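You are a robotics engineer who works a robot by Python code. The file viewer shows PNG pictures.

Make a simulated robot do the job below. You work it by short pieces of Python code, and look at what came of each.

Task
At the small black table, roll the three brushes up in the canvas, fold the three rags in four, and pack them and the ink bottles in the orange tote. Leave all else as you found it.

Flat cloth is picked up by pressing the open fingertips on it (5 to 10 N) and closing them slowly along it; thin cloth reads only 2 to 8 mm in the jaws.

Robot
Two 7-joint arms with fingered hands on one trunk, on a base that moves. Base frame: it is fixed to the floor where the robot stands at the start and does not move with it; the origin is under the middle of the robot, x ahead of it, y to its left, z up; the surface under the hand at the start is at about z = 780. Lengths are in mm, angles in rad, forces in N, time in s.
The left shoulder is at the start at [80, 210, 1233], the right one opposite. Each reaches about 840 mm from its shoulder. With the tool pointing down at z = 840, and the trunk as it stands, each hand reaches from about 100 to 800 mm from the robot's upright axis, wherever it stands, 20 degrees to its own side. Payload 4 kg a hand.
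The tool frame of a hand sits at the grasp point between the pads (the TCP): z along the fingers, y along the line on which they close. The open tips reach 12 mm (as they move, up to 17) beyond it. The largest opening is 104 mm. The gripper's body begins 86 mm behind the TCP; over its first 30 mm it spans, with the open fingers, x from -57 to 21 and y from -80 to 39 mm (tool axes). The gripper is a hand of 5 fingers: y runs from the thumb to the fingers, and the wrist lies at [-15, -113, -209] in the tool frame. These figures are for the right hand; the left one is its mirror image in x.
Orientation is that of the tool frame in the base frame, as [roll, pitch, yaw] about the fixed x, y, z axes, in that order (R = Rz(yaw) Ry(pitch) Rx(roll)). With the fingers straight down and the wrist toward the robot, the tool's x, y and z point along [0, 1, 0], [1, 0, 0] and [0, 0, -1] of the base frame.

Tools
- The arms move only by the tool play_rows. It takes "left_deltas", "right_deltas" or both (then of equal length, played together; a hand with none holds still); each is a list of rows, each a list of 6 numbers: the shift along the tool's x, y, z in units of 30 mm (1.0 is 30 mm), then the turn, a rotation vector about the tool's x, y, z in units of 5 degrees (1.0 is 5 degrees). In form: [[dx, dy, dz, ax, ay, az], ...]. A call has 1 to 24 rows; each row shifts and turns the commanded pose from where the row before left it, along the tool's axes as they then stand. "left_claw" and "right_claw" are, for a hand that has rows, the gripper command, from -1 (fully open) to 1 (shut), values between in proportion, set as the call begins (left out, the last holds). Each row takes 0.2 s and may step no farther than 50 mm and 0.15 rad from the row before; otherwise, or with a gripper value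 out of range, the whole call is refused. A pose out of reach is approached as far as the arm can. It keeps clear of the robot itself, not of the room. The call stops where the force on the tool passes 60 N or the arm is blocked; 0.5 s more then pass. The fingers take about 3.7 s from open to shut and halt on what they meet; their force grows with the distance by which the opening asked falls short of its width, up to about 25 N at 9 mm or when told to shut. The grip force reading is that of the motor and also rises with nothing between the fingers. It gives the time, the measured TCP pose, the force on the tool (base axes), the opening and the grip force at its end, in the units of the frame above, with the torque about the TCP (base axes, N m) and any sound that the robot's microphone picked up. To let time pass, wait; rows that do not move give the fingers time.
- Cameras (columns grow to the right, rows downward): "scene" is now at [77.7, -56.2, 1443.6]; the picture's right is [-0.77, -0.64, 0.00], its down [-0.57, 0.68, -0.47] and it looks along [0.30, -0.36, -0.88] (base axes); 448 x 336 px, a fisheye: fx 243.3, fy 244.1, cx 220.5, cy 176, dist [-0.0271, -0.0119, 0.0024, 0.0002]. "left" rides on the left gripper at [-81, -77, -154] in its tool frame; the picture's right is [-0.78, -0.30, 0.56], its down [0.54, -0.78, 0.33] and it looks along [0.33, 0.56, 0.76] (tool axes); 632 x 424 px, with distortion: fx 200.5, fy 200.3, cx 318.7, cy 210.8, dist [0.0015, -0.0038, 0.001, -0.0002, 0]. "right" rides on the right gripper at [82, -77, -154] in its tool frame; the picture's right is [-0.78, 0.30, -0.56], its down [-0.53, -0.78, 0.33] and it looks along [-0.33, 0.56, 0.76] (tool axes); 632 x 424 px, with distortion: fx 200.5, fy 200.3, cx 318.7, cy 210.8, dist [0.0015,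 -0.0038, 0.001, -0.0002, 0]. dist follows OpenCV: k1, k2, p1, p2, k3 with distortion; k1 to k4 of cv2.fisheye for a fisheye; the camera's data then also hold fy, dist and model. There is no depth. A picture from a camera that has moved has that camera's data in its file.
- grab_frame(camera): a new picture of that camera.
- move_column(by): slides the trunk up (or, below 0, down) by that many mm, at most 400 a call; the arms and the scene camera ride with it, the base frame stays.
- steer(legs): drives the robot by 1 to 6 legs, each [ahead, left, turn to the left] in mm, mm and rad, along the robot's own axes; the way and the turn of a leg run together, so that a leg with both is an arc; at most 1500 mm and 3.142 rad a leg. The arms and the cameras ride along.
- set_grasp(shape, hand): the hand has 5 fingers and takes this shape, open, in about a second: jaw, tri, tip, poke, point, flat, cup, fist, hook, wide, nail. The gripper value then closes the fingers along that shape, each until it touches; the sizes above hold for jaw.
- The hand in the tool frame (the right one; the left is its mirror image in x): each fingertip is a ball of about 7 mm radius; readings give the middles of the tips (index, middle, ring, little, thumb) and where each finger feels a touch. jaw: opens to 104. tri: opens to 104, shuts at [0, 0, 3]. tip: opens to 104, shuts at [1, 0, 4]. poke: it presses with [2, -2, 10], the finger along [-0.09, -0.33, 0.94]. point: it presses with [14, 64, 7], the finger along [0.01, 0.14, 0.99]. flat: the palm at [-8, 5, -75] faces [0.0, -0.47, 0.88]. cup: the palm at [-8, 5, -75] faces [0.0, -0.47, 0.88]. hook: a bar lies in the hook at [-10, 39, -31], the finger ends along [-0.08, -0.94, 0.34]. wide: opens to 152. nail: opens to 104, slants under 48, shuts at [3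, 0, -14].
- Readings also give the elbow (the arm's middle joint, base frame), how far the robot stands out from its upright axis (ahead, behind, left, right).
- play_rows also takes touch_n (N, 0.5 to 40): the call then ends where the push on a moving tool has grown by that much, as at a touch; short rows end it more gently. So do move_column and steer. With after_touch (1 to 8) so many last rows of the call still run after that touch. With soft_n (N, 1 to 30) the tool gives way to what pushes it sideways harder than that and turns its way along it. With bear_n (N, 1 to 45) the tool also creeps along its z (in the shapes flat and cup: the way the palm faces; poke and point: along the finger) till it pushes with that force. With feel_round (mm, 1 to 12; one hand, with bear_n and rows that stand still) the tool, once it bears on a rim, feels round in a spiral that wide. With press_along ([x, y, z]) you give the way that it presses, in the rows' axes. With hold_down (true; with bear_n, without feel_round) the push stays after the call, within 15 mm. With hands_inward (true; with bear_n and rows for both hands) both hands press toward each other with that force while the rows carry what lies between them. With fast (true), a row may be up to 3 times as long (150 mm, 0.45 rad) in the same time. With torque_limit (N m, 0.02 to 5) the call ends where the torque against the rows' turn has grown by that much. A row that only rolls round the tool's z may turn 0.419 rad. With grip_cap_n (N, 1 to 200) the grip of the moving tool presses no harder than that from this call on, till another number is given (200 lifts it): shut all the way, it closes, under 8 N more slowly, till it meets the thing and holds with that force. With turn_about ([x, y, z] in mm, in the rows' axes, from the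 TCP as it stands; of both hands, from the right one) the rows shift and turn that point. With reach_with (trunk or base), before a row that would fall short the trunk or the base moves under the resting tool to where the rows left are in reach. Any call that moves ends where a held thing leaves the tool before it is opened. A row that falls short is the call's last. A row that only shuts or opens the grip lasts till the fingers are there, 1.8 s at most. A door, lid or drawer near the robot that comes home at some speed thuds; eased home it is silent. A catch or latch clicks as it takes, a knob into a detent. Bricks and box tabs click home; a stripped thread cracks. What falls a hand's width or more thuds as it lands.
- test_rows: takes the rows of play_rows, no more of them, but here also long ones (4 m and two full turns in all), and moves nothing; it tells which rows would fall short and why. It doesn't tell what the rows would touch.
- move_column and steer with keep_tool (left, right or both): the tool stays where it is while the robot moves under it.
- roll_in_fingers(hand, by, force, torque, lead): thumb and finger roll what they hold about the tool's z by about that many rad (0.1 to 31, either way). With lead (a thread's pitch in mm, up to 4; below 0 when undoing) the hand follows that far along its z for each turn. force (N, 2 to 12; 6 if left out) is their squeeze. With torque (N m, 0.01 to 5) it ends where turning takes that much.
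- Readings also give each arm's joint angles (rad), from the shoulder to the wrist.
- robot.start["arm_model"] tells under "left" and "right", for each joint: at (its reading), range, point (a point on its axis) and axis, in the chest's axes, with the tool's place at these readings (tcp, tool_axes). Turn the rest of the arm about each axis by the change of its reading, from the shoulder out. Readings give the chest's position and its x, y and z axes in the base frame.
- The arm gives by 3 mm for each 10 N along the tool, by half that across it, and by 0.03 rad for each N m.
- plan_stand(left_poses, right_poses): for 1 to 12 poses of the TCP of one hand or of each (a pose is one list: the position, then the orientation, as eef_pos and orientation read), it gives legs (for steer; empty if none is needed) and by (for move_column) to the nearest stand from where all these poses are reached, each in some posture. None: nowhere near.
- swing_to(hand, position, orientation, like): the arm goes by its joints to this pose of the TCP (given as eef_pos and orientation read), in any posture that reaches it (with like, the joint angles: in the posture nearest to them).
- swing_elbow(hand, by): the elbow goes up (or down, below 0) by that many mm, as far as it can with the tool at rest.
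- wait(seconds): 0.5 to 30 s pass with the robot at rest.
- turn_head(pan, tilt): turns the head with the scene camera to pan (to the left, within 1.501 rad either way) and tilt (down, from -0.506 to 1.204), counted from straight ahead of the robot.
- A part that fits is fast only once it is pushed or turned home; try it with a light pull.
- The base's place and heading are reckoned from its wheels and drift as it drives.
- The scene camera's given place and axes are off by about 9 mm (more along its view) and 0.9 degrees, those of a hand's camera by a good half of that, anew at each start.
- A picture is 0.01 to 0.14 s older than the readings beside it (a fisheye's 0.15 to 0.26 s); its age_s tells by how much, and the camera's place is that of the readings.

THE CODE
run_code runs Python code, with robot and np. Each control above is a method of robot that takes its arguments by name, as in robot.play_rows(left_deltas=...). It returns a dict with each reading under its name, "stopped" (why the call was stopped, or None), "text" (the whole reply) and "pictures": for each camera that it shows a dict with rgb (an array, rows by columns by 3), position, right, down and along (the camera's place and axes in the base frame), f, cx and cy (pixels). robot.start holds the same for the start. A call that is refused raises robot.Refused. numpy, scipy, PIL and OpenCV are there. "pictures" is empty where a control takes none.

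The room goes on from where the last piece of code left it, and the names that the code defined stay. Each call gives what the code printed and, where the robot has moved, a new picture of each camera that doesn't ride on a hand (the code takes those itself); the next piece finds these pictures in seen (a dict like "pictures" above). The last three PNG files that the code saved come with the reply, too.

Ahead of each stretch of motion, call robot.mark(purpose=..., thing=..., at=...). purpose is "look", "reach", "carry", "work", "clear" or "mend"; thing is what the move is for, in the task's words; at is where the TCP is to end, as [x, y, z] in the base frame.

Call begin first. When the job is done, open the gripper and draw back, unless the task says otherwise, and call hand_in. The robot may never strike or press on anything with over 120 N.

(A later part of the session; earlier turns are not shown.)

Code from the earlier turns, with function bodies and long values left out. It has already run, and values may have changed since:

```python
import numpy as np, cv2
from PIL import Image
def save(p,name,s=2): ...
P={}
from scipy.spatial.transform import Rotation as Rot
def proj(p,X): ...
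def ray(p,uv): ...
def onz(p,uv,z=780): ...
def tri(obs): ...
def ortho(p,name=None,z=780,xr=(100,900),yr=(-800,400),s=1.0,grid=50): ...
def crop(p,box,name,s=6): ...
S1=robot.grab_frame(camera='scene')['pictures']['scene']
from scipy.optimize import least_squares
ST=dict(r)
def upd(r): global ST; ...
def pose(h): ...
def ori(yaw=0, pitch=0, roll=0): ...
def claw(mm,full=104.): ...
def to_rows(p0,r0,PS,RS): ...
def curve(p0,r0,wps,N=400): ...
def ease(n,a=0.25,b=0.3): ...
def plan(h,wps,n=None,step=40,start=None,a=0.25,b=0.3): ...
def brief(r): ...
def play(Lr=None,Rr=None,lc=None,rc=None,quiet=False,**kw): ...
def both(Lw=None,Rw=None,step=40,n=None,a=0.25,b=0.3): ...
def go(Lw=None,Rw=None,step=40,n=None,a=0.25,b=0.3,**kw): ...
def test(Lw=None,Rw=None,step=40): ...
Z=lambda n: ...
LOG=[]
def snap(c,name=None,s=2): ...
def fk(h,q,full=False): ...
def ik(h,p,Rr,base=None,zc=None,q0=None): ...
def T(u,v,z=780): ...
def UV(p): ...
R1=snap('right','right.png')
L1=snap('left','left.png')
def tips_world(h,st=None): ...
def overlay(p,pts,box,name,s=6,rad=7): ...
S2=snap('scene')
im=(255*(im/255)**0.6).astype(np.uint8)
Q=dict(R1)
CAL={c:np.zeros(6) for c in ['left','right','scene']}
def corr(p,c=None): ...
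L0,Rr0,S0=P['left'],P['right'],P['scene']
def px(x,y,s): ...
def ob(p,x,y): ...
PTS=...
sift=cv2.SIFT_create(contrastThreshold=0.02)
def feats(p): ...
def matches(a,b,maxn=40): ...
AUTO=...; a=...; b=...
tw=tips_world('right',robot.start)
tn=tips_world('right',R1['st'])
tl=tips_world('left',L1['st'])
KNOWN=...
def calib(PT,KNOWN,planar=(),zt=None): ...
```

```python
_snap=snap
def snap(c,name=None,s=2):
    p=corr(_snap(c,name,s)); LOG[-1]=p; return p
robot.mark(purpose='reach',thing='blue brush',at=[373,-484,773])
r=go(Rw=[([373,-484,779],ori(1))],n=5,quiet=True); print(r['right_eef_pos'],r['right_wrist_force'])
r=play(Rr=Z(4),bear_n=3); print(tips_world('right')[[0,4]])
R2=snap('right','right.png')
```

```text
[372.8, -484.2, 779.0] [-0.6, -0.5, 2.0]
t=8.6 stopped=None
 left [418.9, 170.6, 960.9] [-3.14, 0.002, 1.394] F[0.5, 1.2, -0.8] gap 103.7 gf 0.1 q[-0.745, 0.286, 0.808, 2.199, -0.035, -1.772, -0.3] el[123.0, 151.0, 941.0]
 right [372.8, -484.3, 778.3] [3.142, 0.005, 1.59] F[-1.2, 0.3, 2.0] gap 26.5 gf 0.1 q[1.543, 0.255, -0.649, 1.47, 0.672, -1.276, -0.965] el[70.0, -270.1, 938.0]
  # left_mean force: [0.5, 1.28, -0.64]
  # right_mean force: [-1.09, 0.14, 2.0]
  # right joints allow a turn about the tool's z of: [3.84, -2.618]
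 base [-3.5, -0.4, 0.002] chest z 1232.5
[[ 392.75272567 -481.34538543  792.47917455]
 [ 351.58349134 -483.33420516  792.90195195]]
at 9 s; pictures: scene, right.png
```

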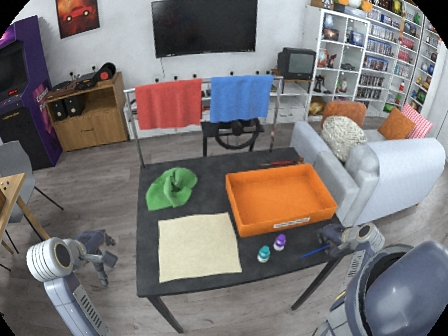

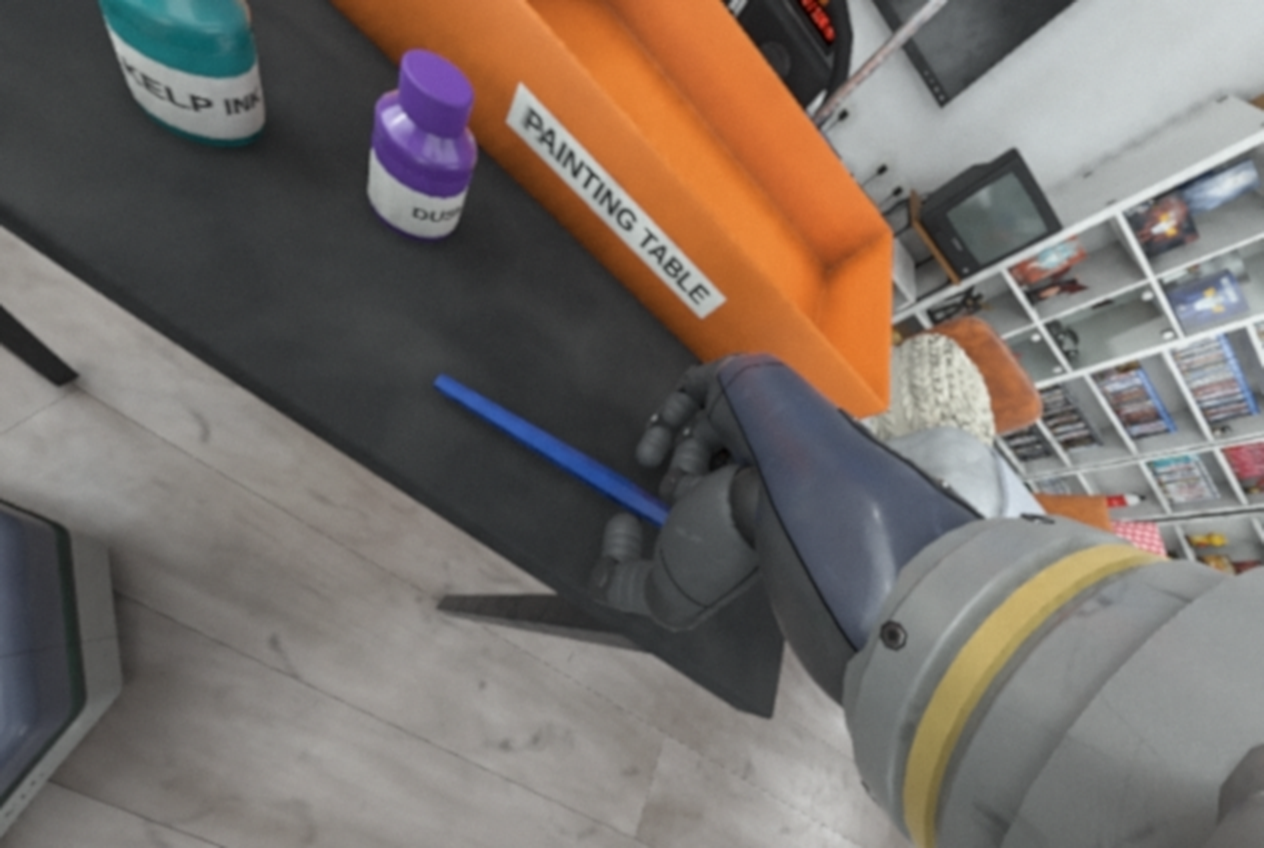

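```python
print(r['text'])
c=corr
print(tri([(c(Rr0),px(493,502,2)),(c(R1),px(431,432,2)),(R2,px(437,379,2))]))
print(tri([(c(R1),px(431,432,2)),(R2,px(437,379,2))]))
print('label BL',tri([(c(R1),px(485,206,2)),(R2,px(506,122,2)),(c(Rr0),px(519,355,2))]))
for z in (772,778,784): print(z,onz(R2,[px(405,234,2),px(215,145,2),px(772,716,2),px(600,620,2)],z),onz(c(R1),[px(405,311,2),px(711,691,2)],z))
```

```text
time_s: 8.6
left_eef_pos: [418.9, 170.6, 960.9]
left_orientation: [-3.14, 0.002, 1.394]
left_wrist_force: [0.5, 1.2, -0.8]
left_mean force: [0.5, 1.28, -0.64]
left_moment: [-0.28, -0.14, -0.08]
left_finger_gap: 103.7
left_finger_force: 0.1
left_shape: jaw
left_fingertips: [[-6.7, 58.4, 2.1], [11.1, 59.1, 4.3], [27.4, 59.9, 0.8], [42.4, 57.4, -19.2], [-0.2, -59.5, 2.1]]
left_joint angles: [-0.745, 0.286, 0.808, 2.199, -0.035, -1.772, -0.3]
left_elbow: [123.0, 151.0, 941.0]
right_eef_pos: [372.8, -484.3, 778.3]
right_orientation: [3.142, 0.005, 1.59]
right_wrist_force: [-1.2, 0.3, 2.0]
right_mean force: [-1.09, 0.14, 2.0]
right_moment: [-0.11, -0.11, -0.2]
right_finger_gap: 26.5
right_finger_force: 0.1
right_shape: nail
right_fingertips: [[2.5, 20.0, -14.2], [-10.1, -3.9, -46.5], [-25.3, -7.2, -54.9], [-35.7, -8.2, -62.2], [1.3, -21.2, -14.6]]
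right_joint angles: [1.543, 0.255, -0.649, 1.47, 0.672, -1.276, -0.965]
right_elbow: [70.0, -270.1, 938.0]
right joints allow a turn about the tool's z of: [3.84, -2.618]
trunk travel left (down, up): [-608.0, 232.0]
robot x, y, heading: [-3.5, -0.4, 0.002]
stands out: [500.0, 270.0, 300.0, 550.0]
chest position: [1.9, -1.0, 1232.5]
chest axes: [[1.0, 0.0, -0.0016], [0.0, 1.0, 0.0008], [0.0016, -0.0008, 1.0]]
head pan, tilt: [-0.298, 0.75]
(array([ 369.3, -389.2,  784.6]), [0.4, 0.5, 0.6])
(array([ 366.3, -389.9,  792. ]), [0.2, 0.2])
label BL (array([ 499.6, -339.3,  801.1]), [0.7, 0.5, 0.7])
772 [[ 427.8 -339.4  772. ]
 [ 408.2 -277.8  772. ]
 [ 316.7 -611.4  772. ]
 [ 321.5 -497.9  772. ]] [[ 426.1 -340.8  772. ]
 [ 316.2 -609.   772. ]]
778 [[ 423.  -341.8  778. ]
 [ 404.2 -282.4  778. ]
 [ 315.9 -604.1  778. ]
 [ 320.6 -494.6  778. ]] [[ 422.6 -342.4  778. ]
 [ 315.6 -603.3  778. ]]
784 [[ 418.2 -344.2  784. ]
 [ 400.1 -287.   784. ]
 [ 315.1 -596.8  784. ]
 [ 319.6 -491.3  784. ]] [[ 419.  -344.   784. ]
 [ 315.  -597.6  784. ]]
at 9 s; pictures: none, as the robot has not moved
```

```python
r=play(Rr=Z(4),bear_n=5.5); print([l for l in r['text'].split('\n') if 'touch' in l or 'feel' in l]); print(tips_world('right')[[0,4]])
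```

```text
t=9.8 stopped=None
 left [418.9, 170.6, 960.9] [-3.14, 0.002, 1.394] F[0.4, 1.5, -0.6] gap 103.7 gf 0.1 q[-0.745, 0.286, 0.808, 2.199, -0.035, -1.772, -0.3] el[123.0, 151.0, 941.0]
 right [372.8, -484.1, 773.9] [3.142, 0.005, 1.59] F[0.0, 0.1, 0.2] gap 26.5 gf 0.0 q[1.541, 0.251, -0.648, 1.457, 0.672, -1.265, -0.976] el[70.0, -269.0, 938.0]
  # left_mean force: [0.51, 1.26, -0.64]
  # right_mean force: [-0.58, -0.21, 0.98]
  # right joints allow a turn about the tool's z of: [3.84, -2.618]
 base [-3.5, -0.4, 0.002] chest z 1232.5
[]
[[ 392.75272567 -481.14538543  788.07917455]
 [ 351.58349134 -483.13420516  788.50195195]]
at 10 s; pictures: scene
```

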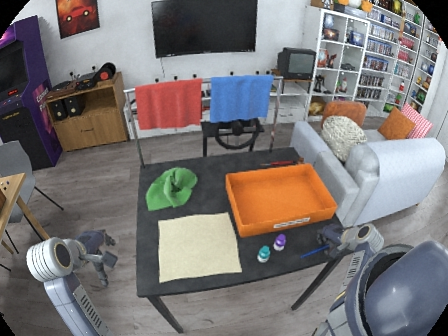

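```python
r=play(Rr=Z(5),bear_n=4.5,quiet=True); print(r['right_eef_pos'],r['right_wrist_force'],[l for l in r['text'].split('\n') if 'touch' in l or 'feel' in l])
if r['right_wrist_force'][2]>2.5:
    r=play(Rr=Z(6),rc=1,bear_n=3,grip_cap_n=5); print(tips_world('right')[[0,4]])
R2=snap('right','right.png')
```

```text
[373.1, -484.2, 772.7] [-0.7, 0.7, 4.8] ['right_touch: [[6.1, 15.7, -7.1], -, -, -, -]']
t=13.4 stopped=None
 left [418.8, 170.8, 960.4] [-3.14, 0.002, 1.394] F[0.5, 1.0, -0.7] gap 103.7 gf 0.0 q[-0.747, 0.283, 0.808, 2.199, -0.033, -1.77, -0.3] el[122.0, 151.0, 941.0]
 right [373.6, -484.3, 772.9] [3.14, 0.005, 1.588] F[0.1, 0.6, 3.0] gap 8.1 gf 5.1 q[1.538, 0.251, -0.646, 1.452, 0.674, -1.258, -0.976] el[70.0, -270.0, 938.0]
  # left_mean force: [0.36, 1.06, -0.71]
  # right_mean force: [-0.01, 0.7, 2.78]
  # right_touch: [[5.1, 7.0, -11.2], -, -, -, [3.1, -7.7, -13.0]]
  # right joints allow a turn about the tool's z of: [3.84, -2.443]
 base [-3.5, -0.4, 0.002] chest z 1232.5
[[ 383.40982099 -480.26111474  786.79657577]
 [ 360.22142632 -481.25384481  788.06260877]]
at 13 s; pictures: scene, right.png
```

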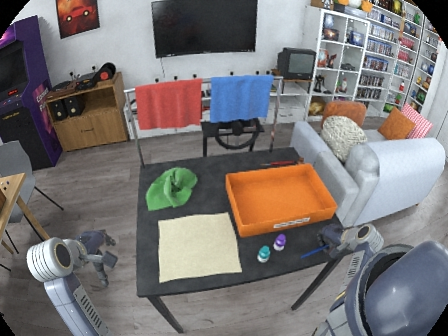

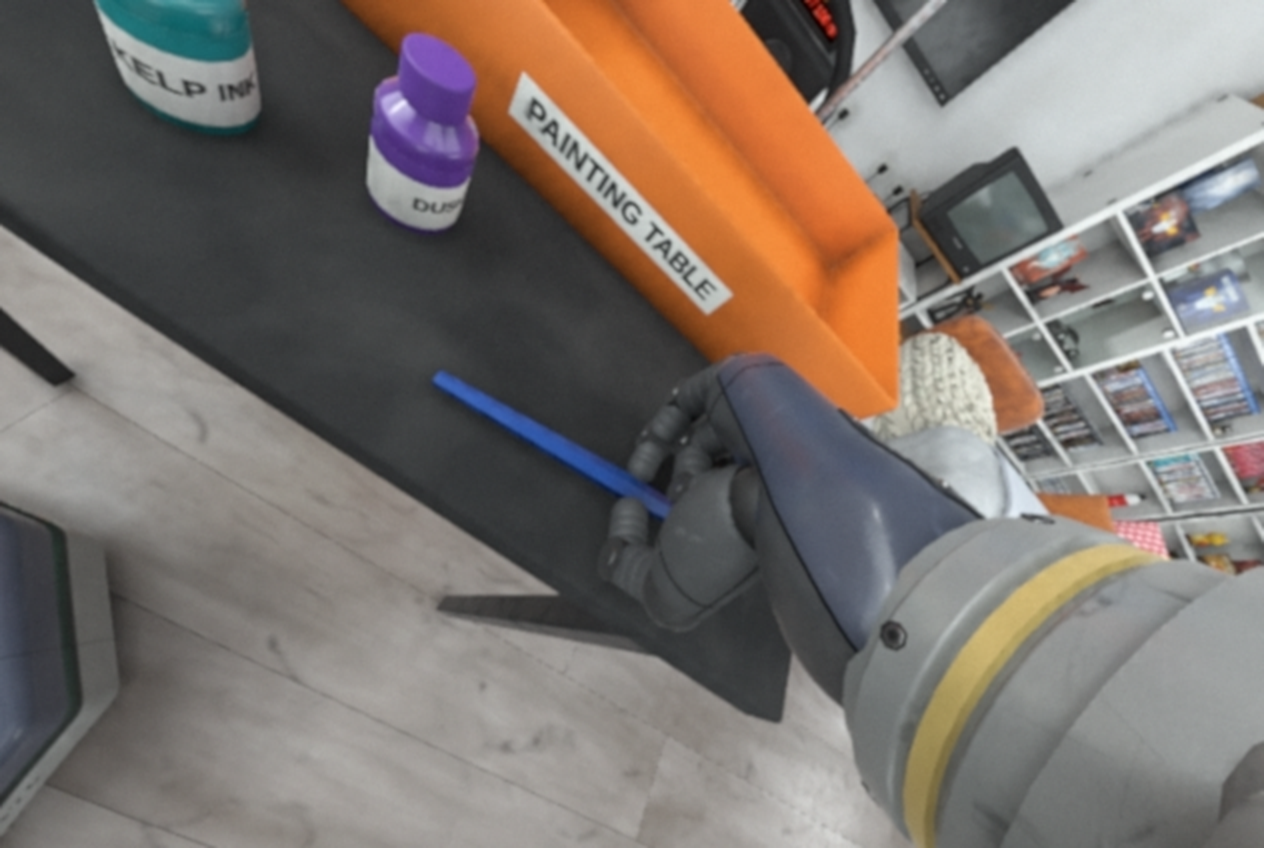

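```python
TO=np.array([388.7,145.]); PSI=np.radians(-5.75); U=np.array([np.cos(PSI),np.sin(PSI)]); V=np.array([-np.sin(PSI),np.cos(PSI)])
print(UV(np.array([[389.5,-187.2],[420,70],[629,-217.5],[665,39]])))
tgt=T(88,-204,781)
robot.mark(purpose='carry',thing='blue brush',at=list(tgt))
p0,r0=pose('right')
lift=to_rows(p0,r0,[p0+[0,0,8],p0+[0,0,17]],[r0,r0])
rows=plan('right',[([374,-465,850],None),([400,-330,875],ori(-2)),([440,-150,860],ori(-5)),(tgt+[0,-3,35],ori(-6.2)),(tgt,ori(-6.2))],start=(p0+[0,0,17],r0),step=42)
print(len(rows)); print(robot.test_rows(right_deltas=(lift+rows)[:24])['text'])
r=play(Rr=lift+rows)
R3=snap('right','right.png'); L3=snap('left','left.png')
ortho(L3,'o.png',z=785,xr=(350,700),yr=(-250,150),s=2.5,grid=20)
```

```text
[[  34.1 -330.4]
 [  38.7  -71.5]
 [ 275.4 -336.6]
 [ 285.5  -77.8]]
18
every row is in reach
right fingertips at the last pose, as now bent (base frame): [[466.0, -64.0, 793.0], [452.0, -75.0, 835.0], [447.0, -91.0, 843.0], [446.0, -103.0, 848.0], [443.0, -62.0, 794.0]]
t=18.6 stopped=None
 left [418.9, 171.4, 960.3] [-3.14, 0.003, 1.394] F[0.4, 1.3, -0.8] gap 103.7 gf 0.1 q[-0.747, 0.284, 0.808, 2.201, -0.033, -1.772, -0.3] el[122.0, 151.0, 940.0]
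 right [456.4, -66.5, 779.3] [-3.138, -0.002, 1.466] F[-0.8, 0.9, 1.3] gap 5.3 gf 5.4 q[0.648, 0.202, -1.307, 1.628, -0.267, -1.227, 0.84] el[113.0, -259.0, 937.0]
  # right_touch: [[2.0, 3.9, -8.8], -, -, -, [2.0, -6.6, -9.6]]
  # right joints allow a turn about the tool's z of: [2.618, -3.84]
 base [-3.5, -0.4, 0.002] chest z 1232.1
at 19 s; pictures: scene, right.png, left.png, o.png
```

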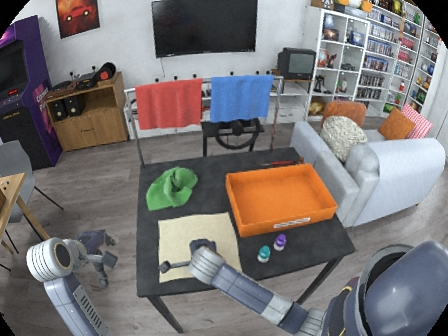

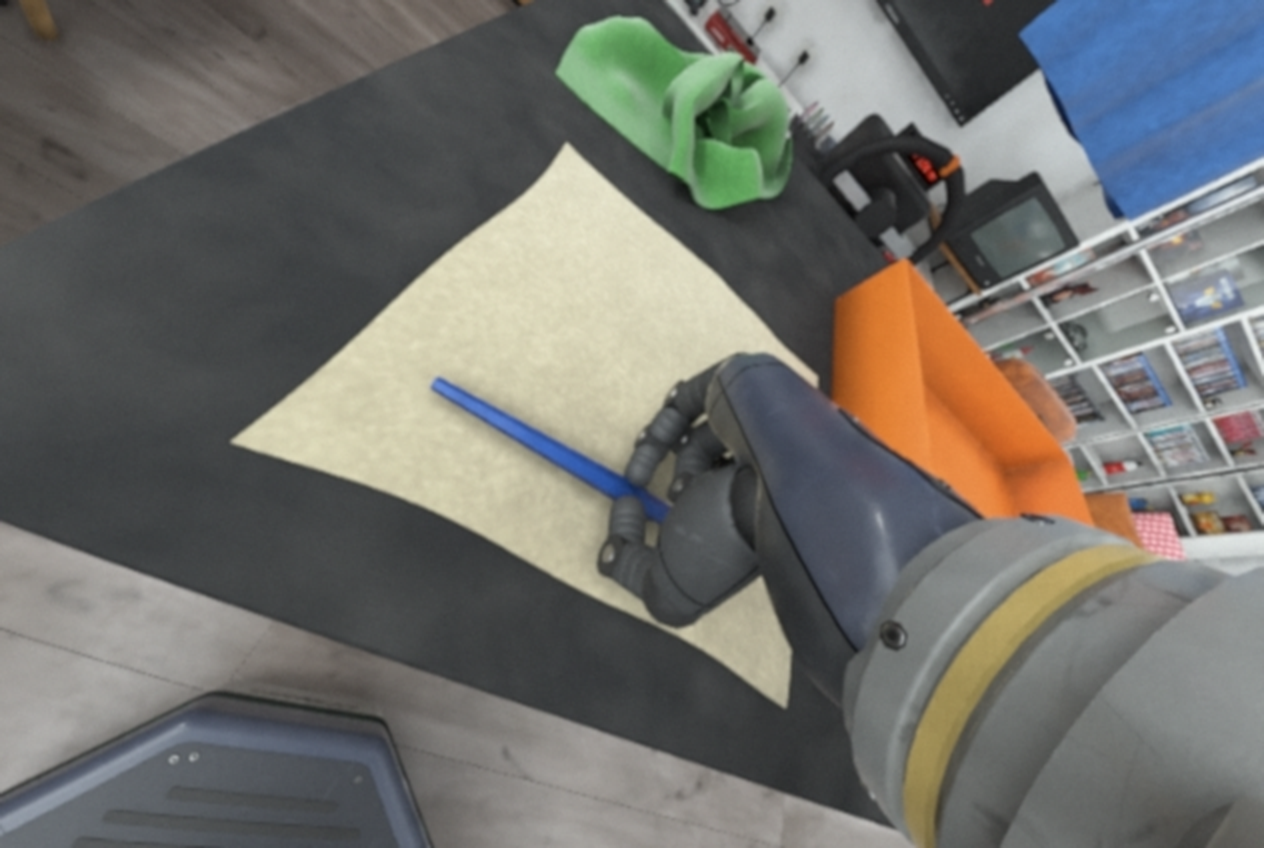

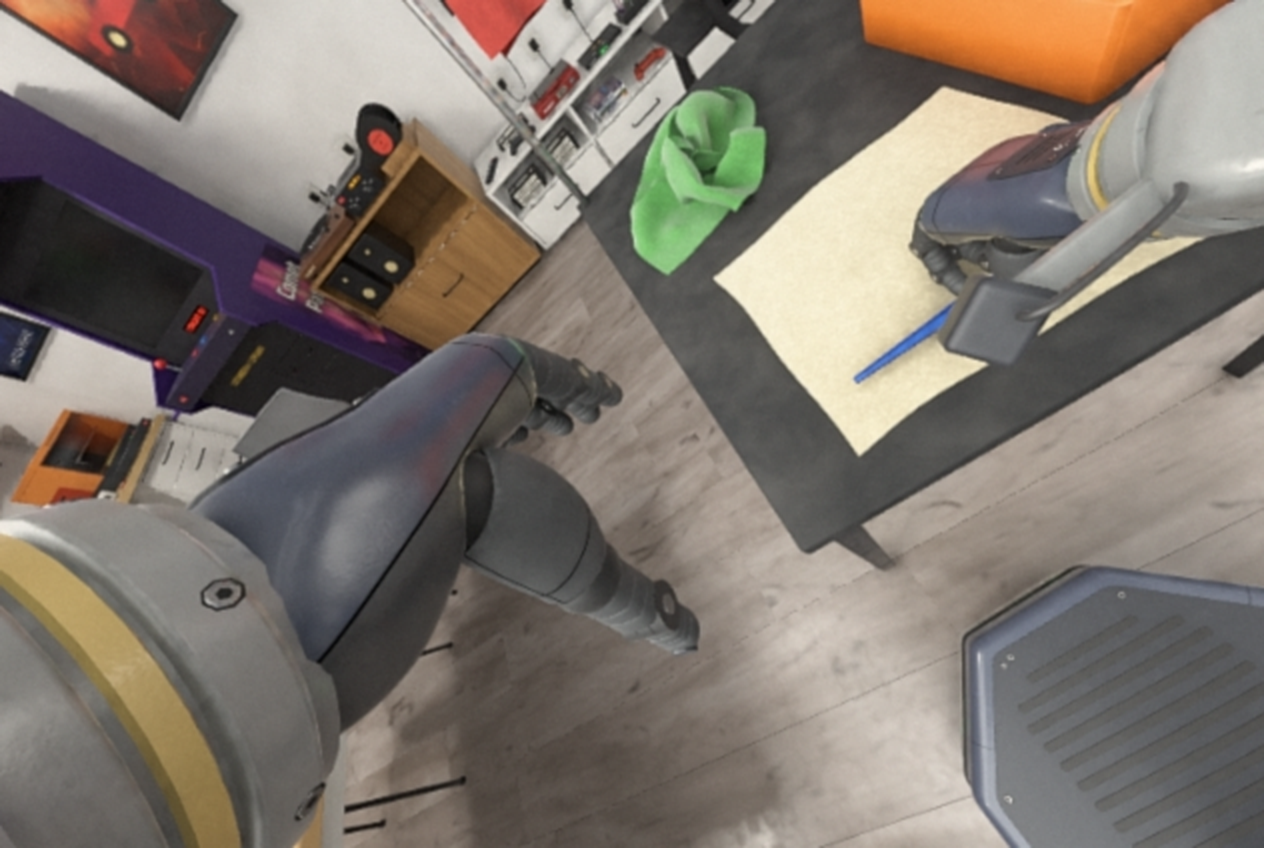

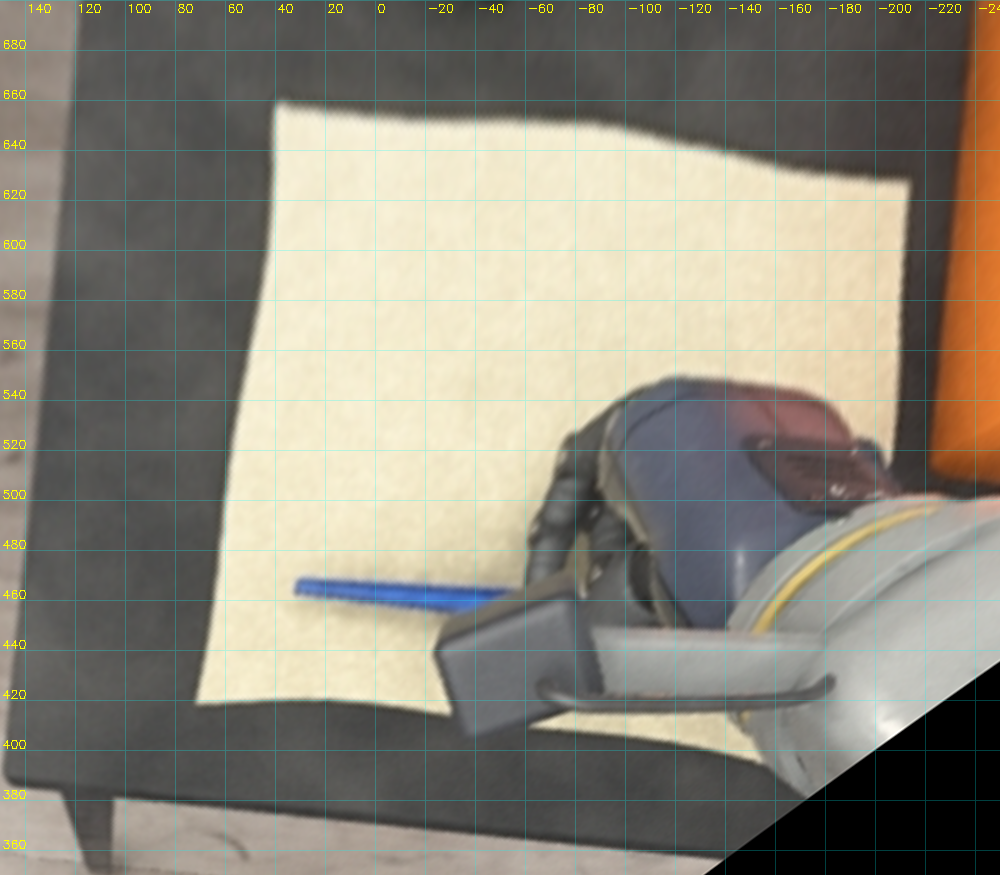

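```python
robot.mark(purpose='clear',thing='blue brush',at=[456,-80,880])
p0,r0=pose('right')
r=play(Rr=to_rows(p0,r0,[p0+[0,0,-1.5]]*4,[r0]*4),rc=claw(24),quiet=True); print(r['right_finger_gap'])
r=go(Rw=[(p0+[0,0,40],None),([470,-160,900],None),([500,-300,935],ori(-6))],step=45)
R4=snap('right','right.png'); L4=snap('left')
a=ortho(R3,z=220,xr=(-50,500),yr=(-350,400),s=1);b=ortho(L4,z=220,xr=(-50,500),yr=(-350,400),s=1)
c_=ortho(R2,z=220,xr=(-50,500),yr=(-700,50),s=1);d=ortho(R2,z=30,xr=(-50,500),yr=(-700,50),s=1)
Image.fromarray(np.vstack([np.hstack([a,b]),np.hstack([c_,d])])).save('o.png')
print('FL foot',onz(L4,px(888,566,2),0),onz(corr(Rr0),px(176,436,2),0),onz(R2,px(72,378,2),0))
```

```text
23.1
t=22.9 stopped=None
 left [418.9, 170.8, 960.4] [-3.14, 0.002, 1.394] F[0.3, -0.4, -1.4] gap 103.7 gf 0.1 q[-0.747, 0.283, 0.808, 2.201, -0.033, -1.77, -0.298] el[122.0, 151.0, 940.0]
 right [498.3, -299.4, 935.7] [3.138, 0.004, 1.461] F[-1.4, -0.1, -0.2] gap 23.3 gf 0.0 q[1.052, 0.564, -0.979, 1.862, 0.384, -1.496, 0.225] el[140.0, -349.0, 973.1]
  # right joints allow a turn about the tool's z of: [1.047, -3.316]
 base [-3.5, -0.4, 0.002] chest z 1232.2
FL foot [[405.3 119.2   0. ]] [[414.  102.7   0. ]] [[420.8  98.2   0. ]]
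at 23 s; pictures: scene, right.png, o.png
```

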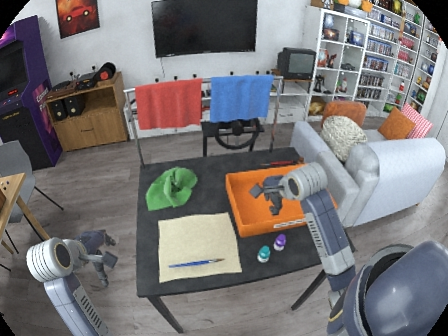

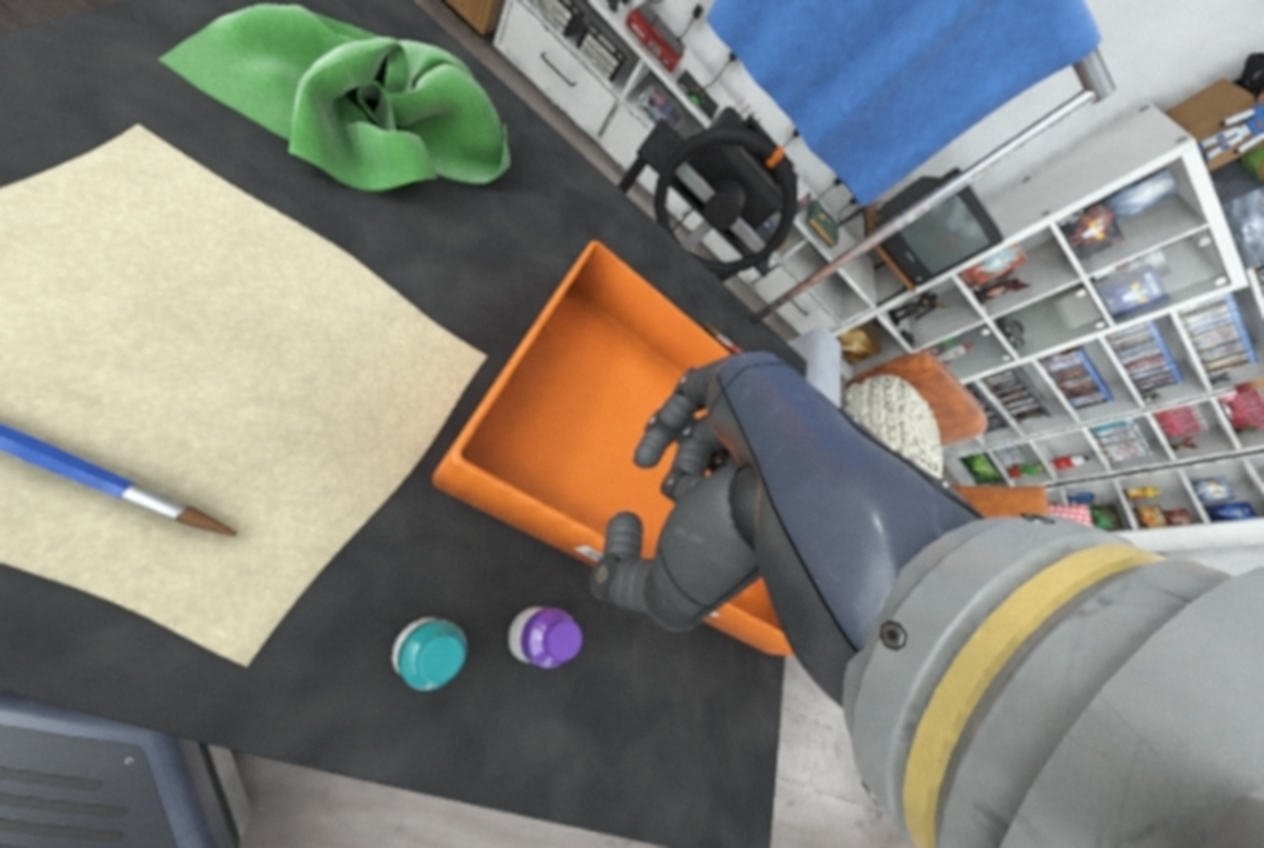

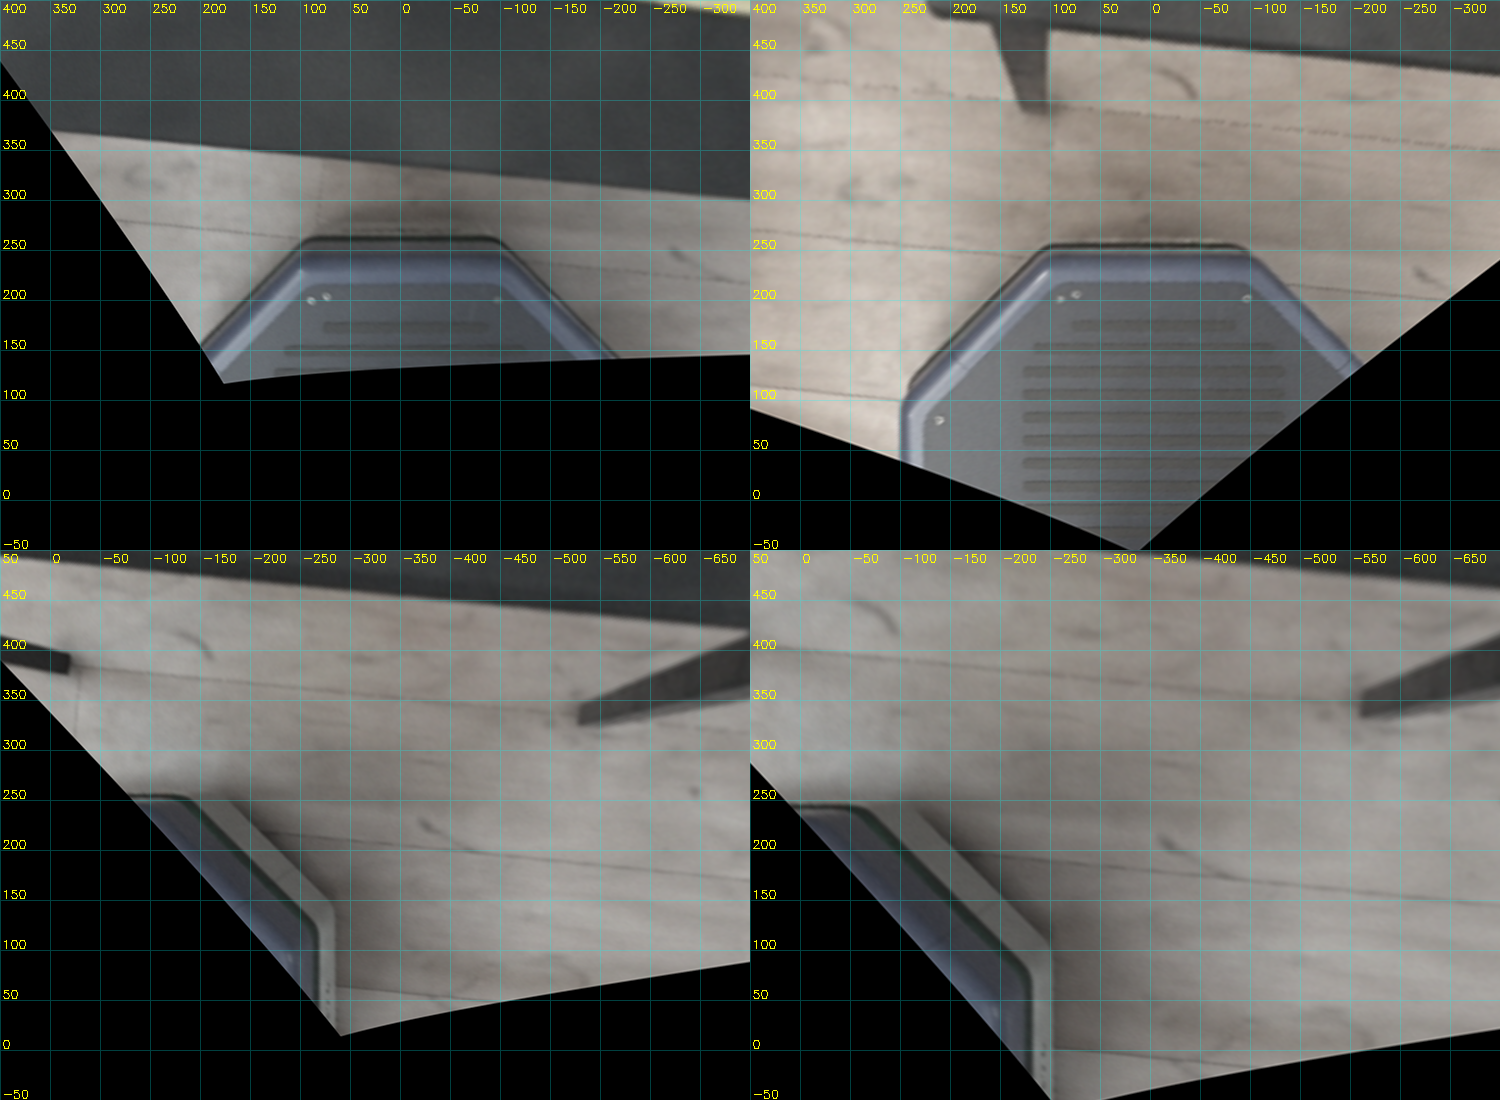

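```python
def drive_to(u,v,psi=None,**kw):
    b=ST['robot x, y, heading']; psi=PSI if psi is None else psi
    d=T(u,v)[:2]-np.array(b[:2]); th=psi-b[2]
    a=Rot.from_euler('z',-(b[2]+th/2)).apply(np.r_[d,0])
    r=upd(robot.steer(legs=[[float(a[0]),float(a[1]),float(th)]],**kw)); brief(r); return r
robot.mark(purpose='reach',thing='brushes behind the tote',at=[645,-473,935])
r=drive_to(-185,-290)
R5=snap('right','right.png'); L5=snap('left','left.png'); S5=snap('scene')
a=ortho(S5,z=785,xr=(650,1000),yr=(-700,-200),s=2,grid=20);b=ortho(R5,z=785,xr=(650,1000),yr=(-700,-200),s=2,grid=20)
Image.fromarray(np.vstack([a,b])).save('o.png')
```

```text
t=25.2 stopped=None
 left [614.3, 3.6, 960.5] [-3.14, 0.002, 1.295] F[-1.6, 1.1, -1.2] gap 103.7 gf 0.0 q[-0.747, 0.283, 0.808, 2.203, -0.033, -1.772, -0.298] el[317.0, 14.0, 940.0]
 right [646.4, -472.0, 935.4] [3.14, 0.003, 1.361] F[-0.5, 0.8, -0.2] gap 23.3 gf 0.0 q[1.054, 0.562, -0.979, 1.862, 0.384, -1.496, 0.223] el[285.0, -485.9, 972.0]
 base [177.2, -123.3, -0.1] chest z 1232.2
at 25 s; pictures: scene, right.png, left.png, o.png
```

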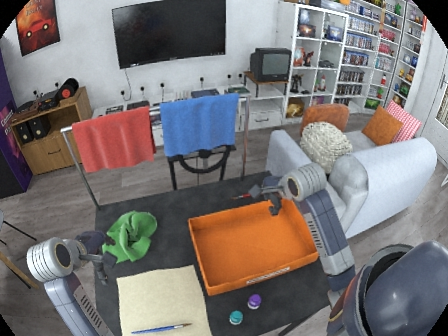

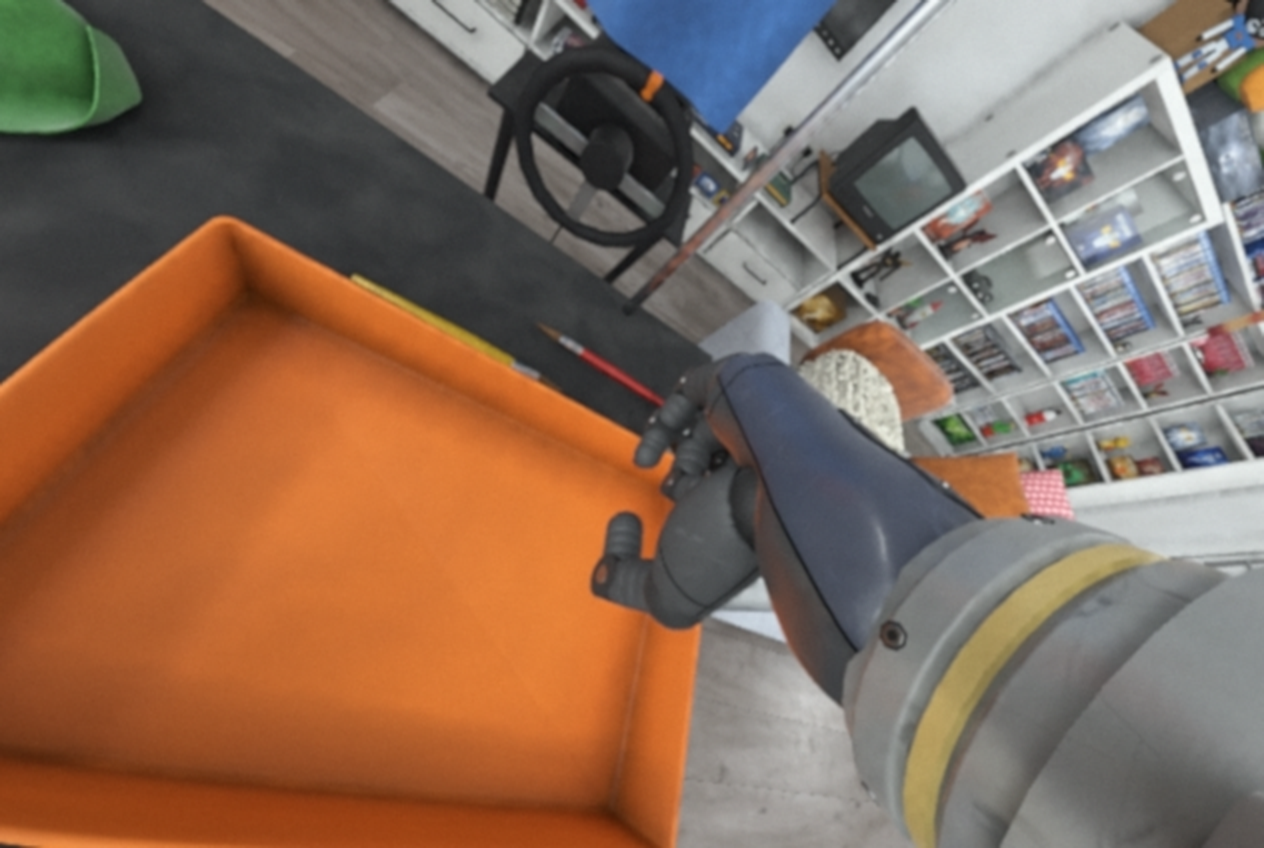

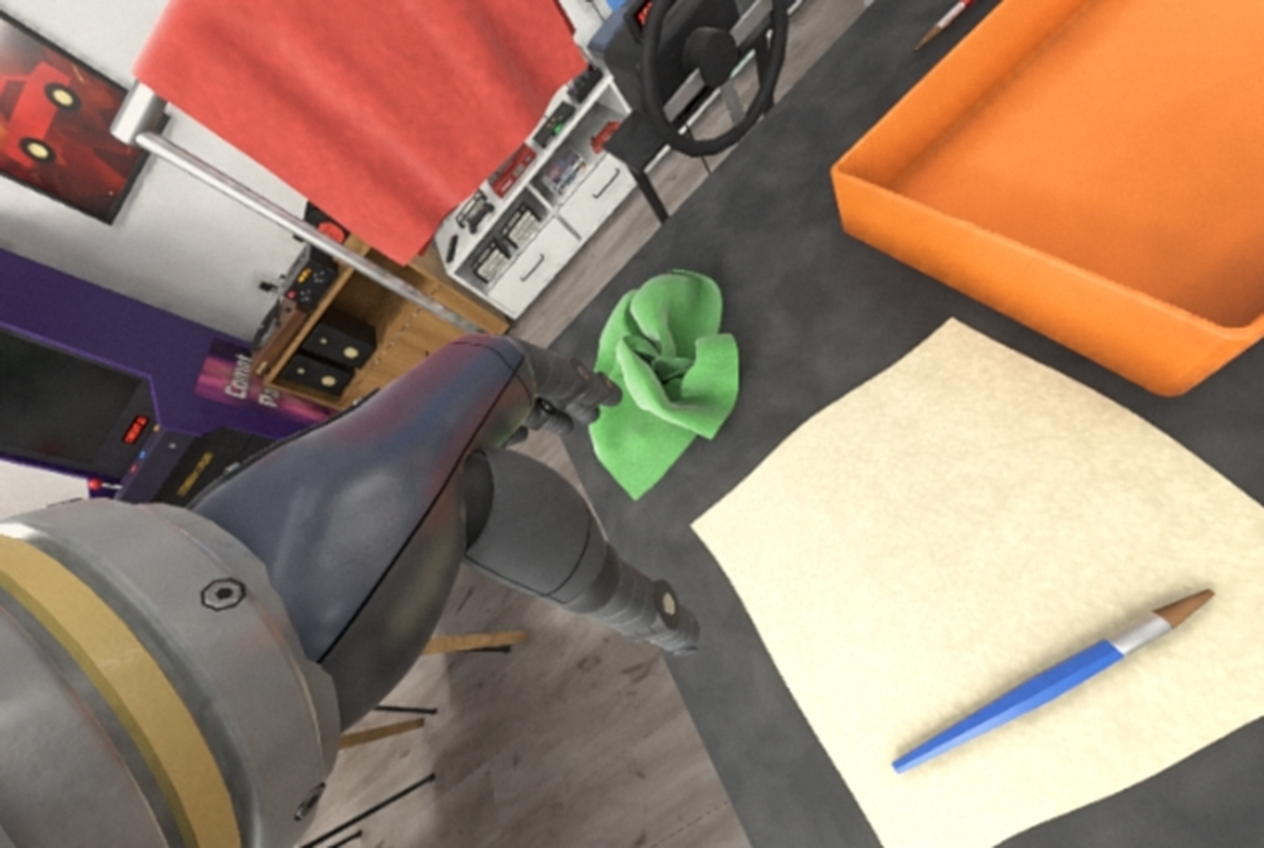

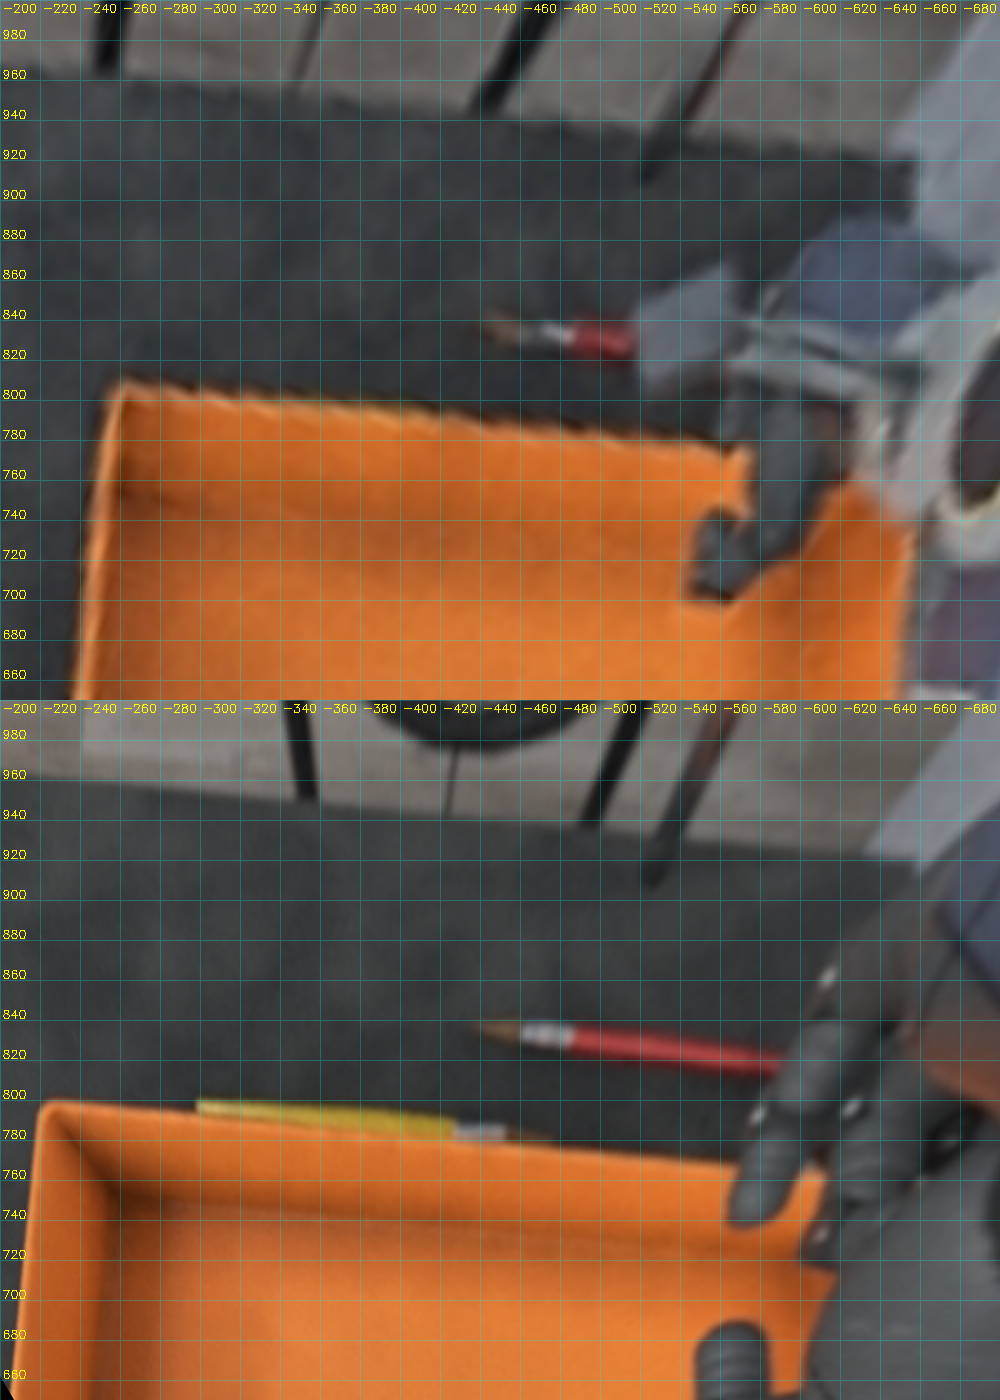

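```python
def in_tool(p,h,uvs,x0):
    st=p['st']; Rr=Rot.from_euler('xyz',st[h+'_orientation']); o=Rr.inv().apply(p['position']-st[h+'_eef_pos']); W=Rr.inv().apply(ray(p,uvs))
    return np.round(o+W*((x0-o[0])/W[:,0])[:,None])
pts=[(624,530),(603,578),(592,596),(640,610),(680,628),(720,605),(760,575),(800,660),(845,705),(680,560),(745,495)]
for x0 in (8,0,-8): print(x0,in_tool(R5,'right',[px(a,b,2) for a,b in pts],x0)[:,1:].tolist())
print('rim BL',tri([(R5,px(222,217,2)),(L5,px(832,170,2))]),tri([(R4,px(594,241,2)),(L4,px(858,-50,2))])[0],tri([(R4,px(594,241,2)),(corr(L0),px(739,143,2)),(corr(Rr0),px(571,141,2))]))
print('canvas BL/BR',onz(L5,[px(691,525,2),px(952,318,2)],782),onz(R4,[px(139,124,2),px(487,355,2)],782))
print('rim',onz(R5,[px(222,216,2),px(400,305,2),px(630,430,2),px(0,383,2),px(698,660,2),px(675,840,2)],850))
print('yellow',onz(R5,[px(352,277,2),px(510,361,2),px(560,390,2)],785),'red',onz(R5,[px(537,323,2),px(582,351,2),px(660,400,2)],785))
```

```text
8 [[-24.0, -27.0], [-43.0, -24.0], [-49.0, -20.0], [-54.0, -53.0], [-57.0, -73.0], [-52.0, -86.0], [-45.0, -97.0], [-61.0, -108.0], [-66.0, -117.0], [-39.0, -66.0], [-22.0, -88.0]]
0 [[-18.0, -12.0], [-39.0, -8.0], [-46.0, -4.0], [-51.0, -41.0], [-55.0, -63.0], [-49.0, -77.0], [-41.0, -89.0], [-59.0, -102.0], [-65.0, -112.0], [-35.0, -55.0], [-16.0, -79.0]]
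-8 [[-13.0, 4.0], [-35.0, 8.0], [-43.0, 12.0], [-48.0, -28.0], [-53.0, -53.0], [-46.0, -68.0], [-38.0, -82.0], [-57.0, -96.0], [-64.0, -107.0], [-31.0, -45.0], [-10.0, -71.0]]
rim BL (array([ 757.4, -252. ,  846.1]), [1.6, 1.6]) [ 747.1 -249.9  859.2] (array([ 757.6, -252.2,  846.2]), [1.5, 0.8, 1.0])
canvas BL/BR [[ 660.1   39.9  782. ]
 [ 630.  -216.   782. ]] [[ 657.7   33.5  782. ]
 [ 629.  -220.   782. ]]
rim [[ 753.4 -254.4  850. ]
 [ 749.  -343.2  850. ]
 [ 732.  -518.   850. ]
 [ 640.5 -241.   850. ]
 [ 581.4 -601.7  850. ]
 [ 488.7 -591.2  850. ]]
yellow [[ 796.4 -298.6  785. ]
 [ 786.1 -424.8  785. ]
 [ 779.7 -474.8  785. ]] red [[ 837.6 -436.4  785. ]
 [ 832.  -486.2  785. ]
 [ 820.1 -586.   785. ]]
at 25 s; pictures: none, as the robot has not moved
```

```python
def zoom(p,X,half=14,s=16):
    u,v=proj(p,X)[0]; b=(int(u)-half,int(v)-half,int(u)+half,int(v)+half)
    return np.array(Image.fromarray(p['rgb']).crop(b).resize((2*half*s,2*half*s),Image.BICUBIC)),b
ims=[]
for p in [corr(S0),corr(S2),corr(Rr0)]:
    im,b=zoom(p,[760,-590,830]); ims.append(im); print(b)
Image.fromarray(np.hstack(ims)).save('c.png')
print(onz(corr(S0),[179.2,65.5],838),onz(corr(S2),[300,159],838),onz(corr(Rr0),[382,162],838))
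```

```text
(164, 53, 192, 81)
(285, 147, 313, 175)
(363, 148, 391, 176)
[[ 760.9 -598.5  838. ]] [[ 763.7 -593.4  838. ]] [[ 765.3 -598.   838. ]]
at 25 s; pictures: c.png
```

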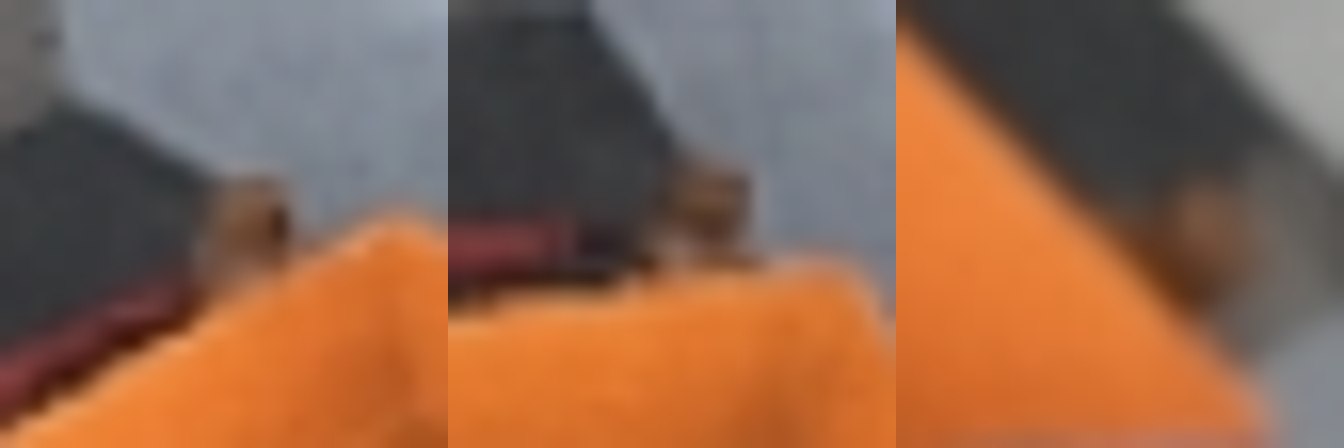

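```python
robot.mark(purpose='reach',thing='red brush',at=[826,-527,773])
test(Rw=[([790,-515,895],ori(-6.5)),([826,-527,820],None),([826,-527,773],None)])
r=go(Rw=[([790,-515,890],ori(-6.5)),([826,-527,815],None)],rc=claw(26),step=45)
R6=snap('right','right.png')
ortho(R6,'o.png',z=785,xr=(700,900),yr=(-660,-260),s=3,grid=20)
```

```text
every row is in reach
right fingertips at the last pose, as now bent (base frame): [[846.0, -527.0, 787.0], [821.0, -536.0, 821.0], [817.0, -552.0, 829.0], [813.0, -562.0, 836.0], [807.0, -523.0, 789.0]]
t=27.0 stopped=None
 left [614.3, 3.7, 960.4] [-3.14, 0.002, 1.295] F[0.1, 1.1, -0.4] gap 103.7 gf 0.1 q[-0.749, 0.281, 0.808, 2.204, -0.031, -1.772, -0.298] el[317.0, 14.0, 940.0]
 right [826.3, -527.0, 815.3] [-3.138, -0.002, 1.459] F[-0.5, 0.9, -0.3] gap 25.0 gf 0.0 q[0.564, 0.916, -0.822, 0.726, 0.658, -0.831, -0.056] el[411.0, -494.0, 1039.0]
  # right joints allow a turn about the tool's z of: [1.222, -0.698]
 base [177.2, -123.2, -0.1] chest z 1232.2
at 27 s; pictures: scene, right.png, o.png
```

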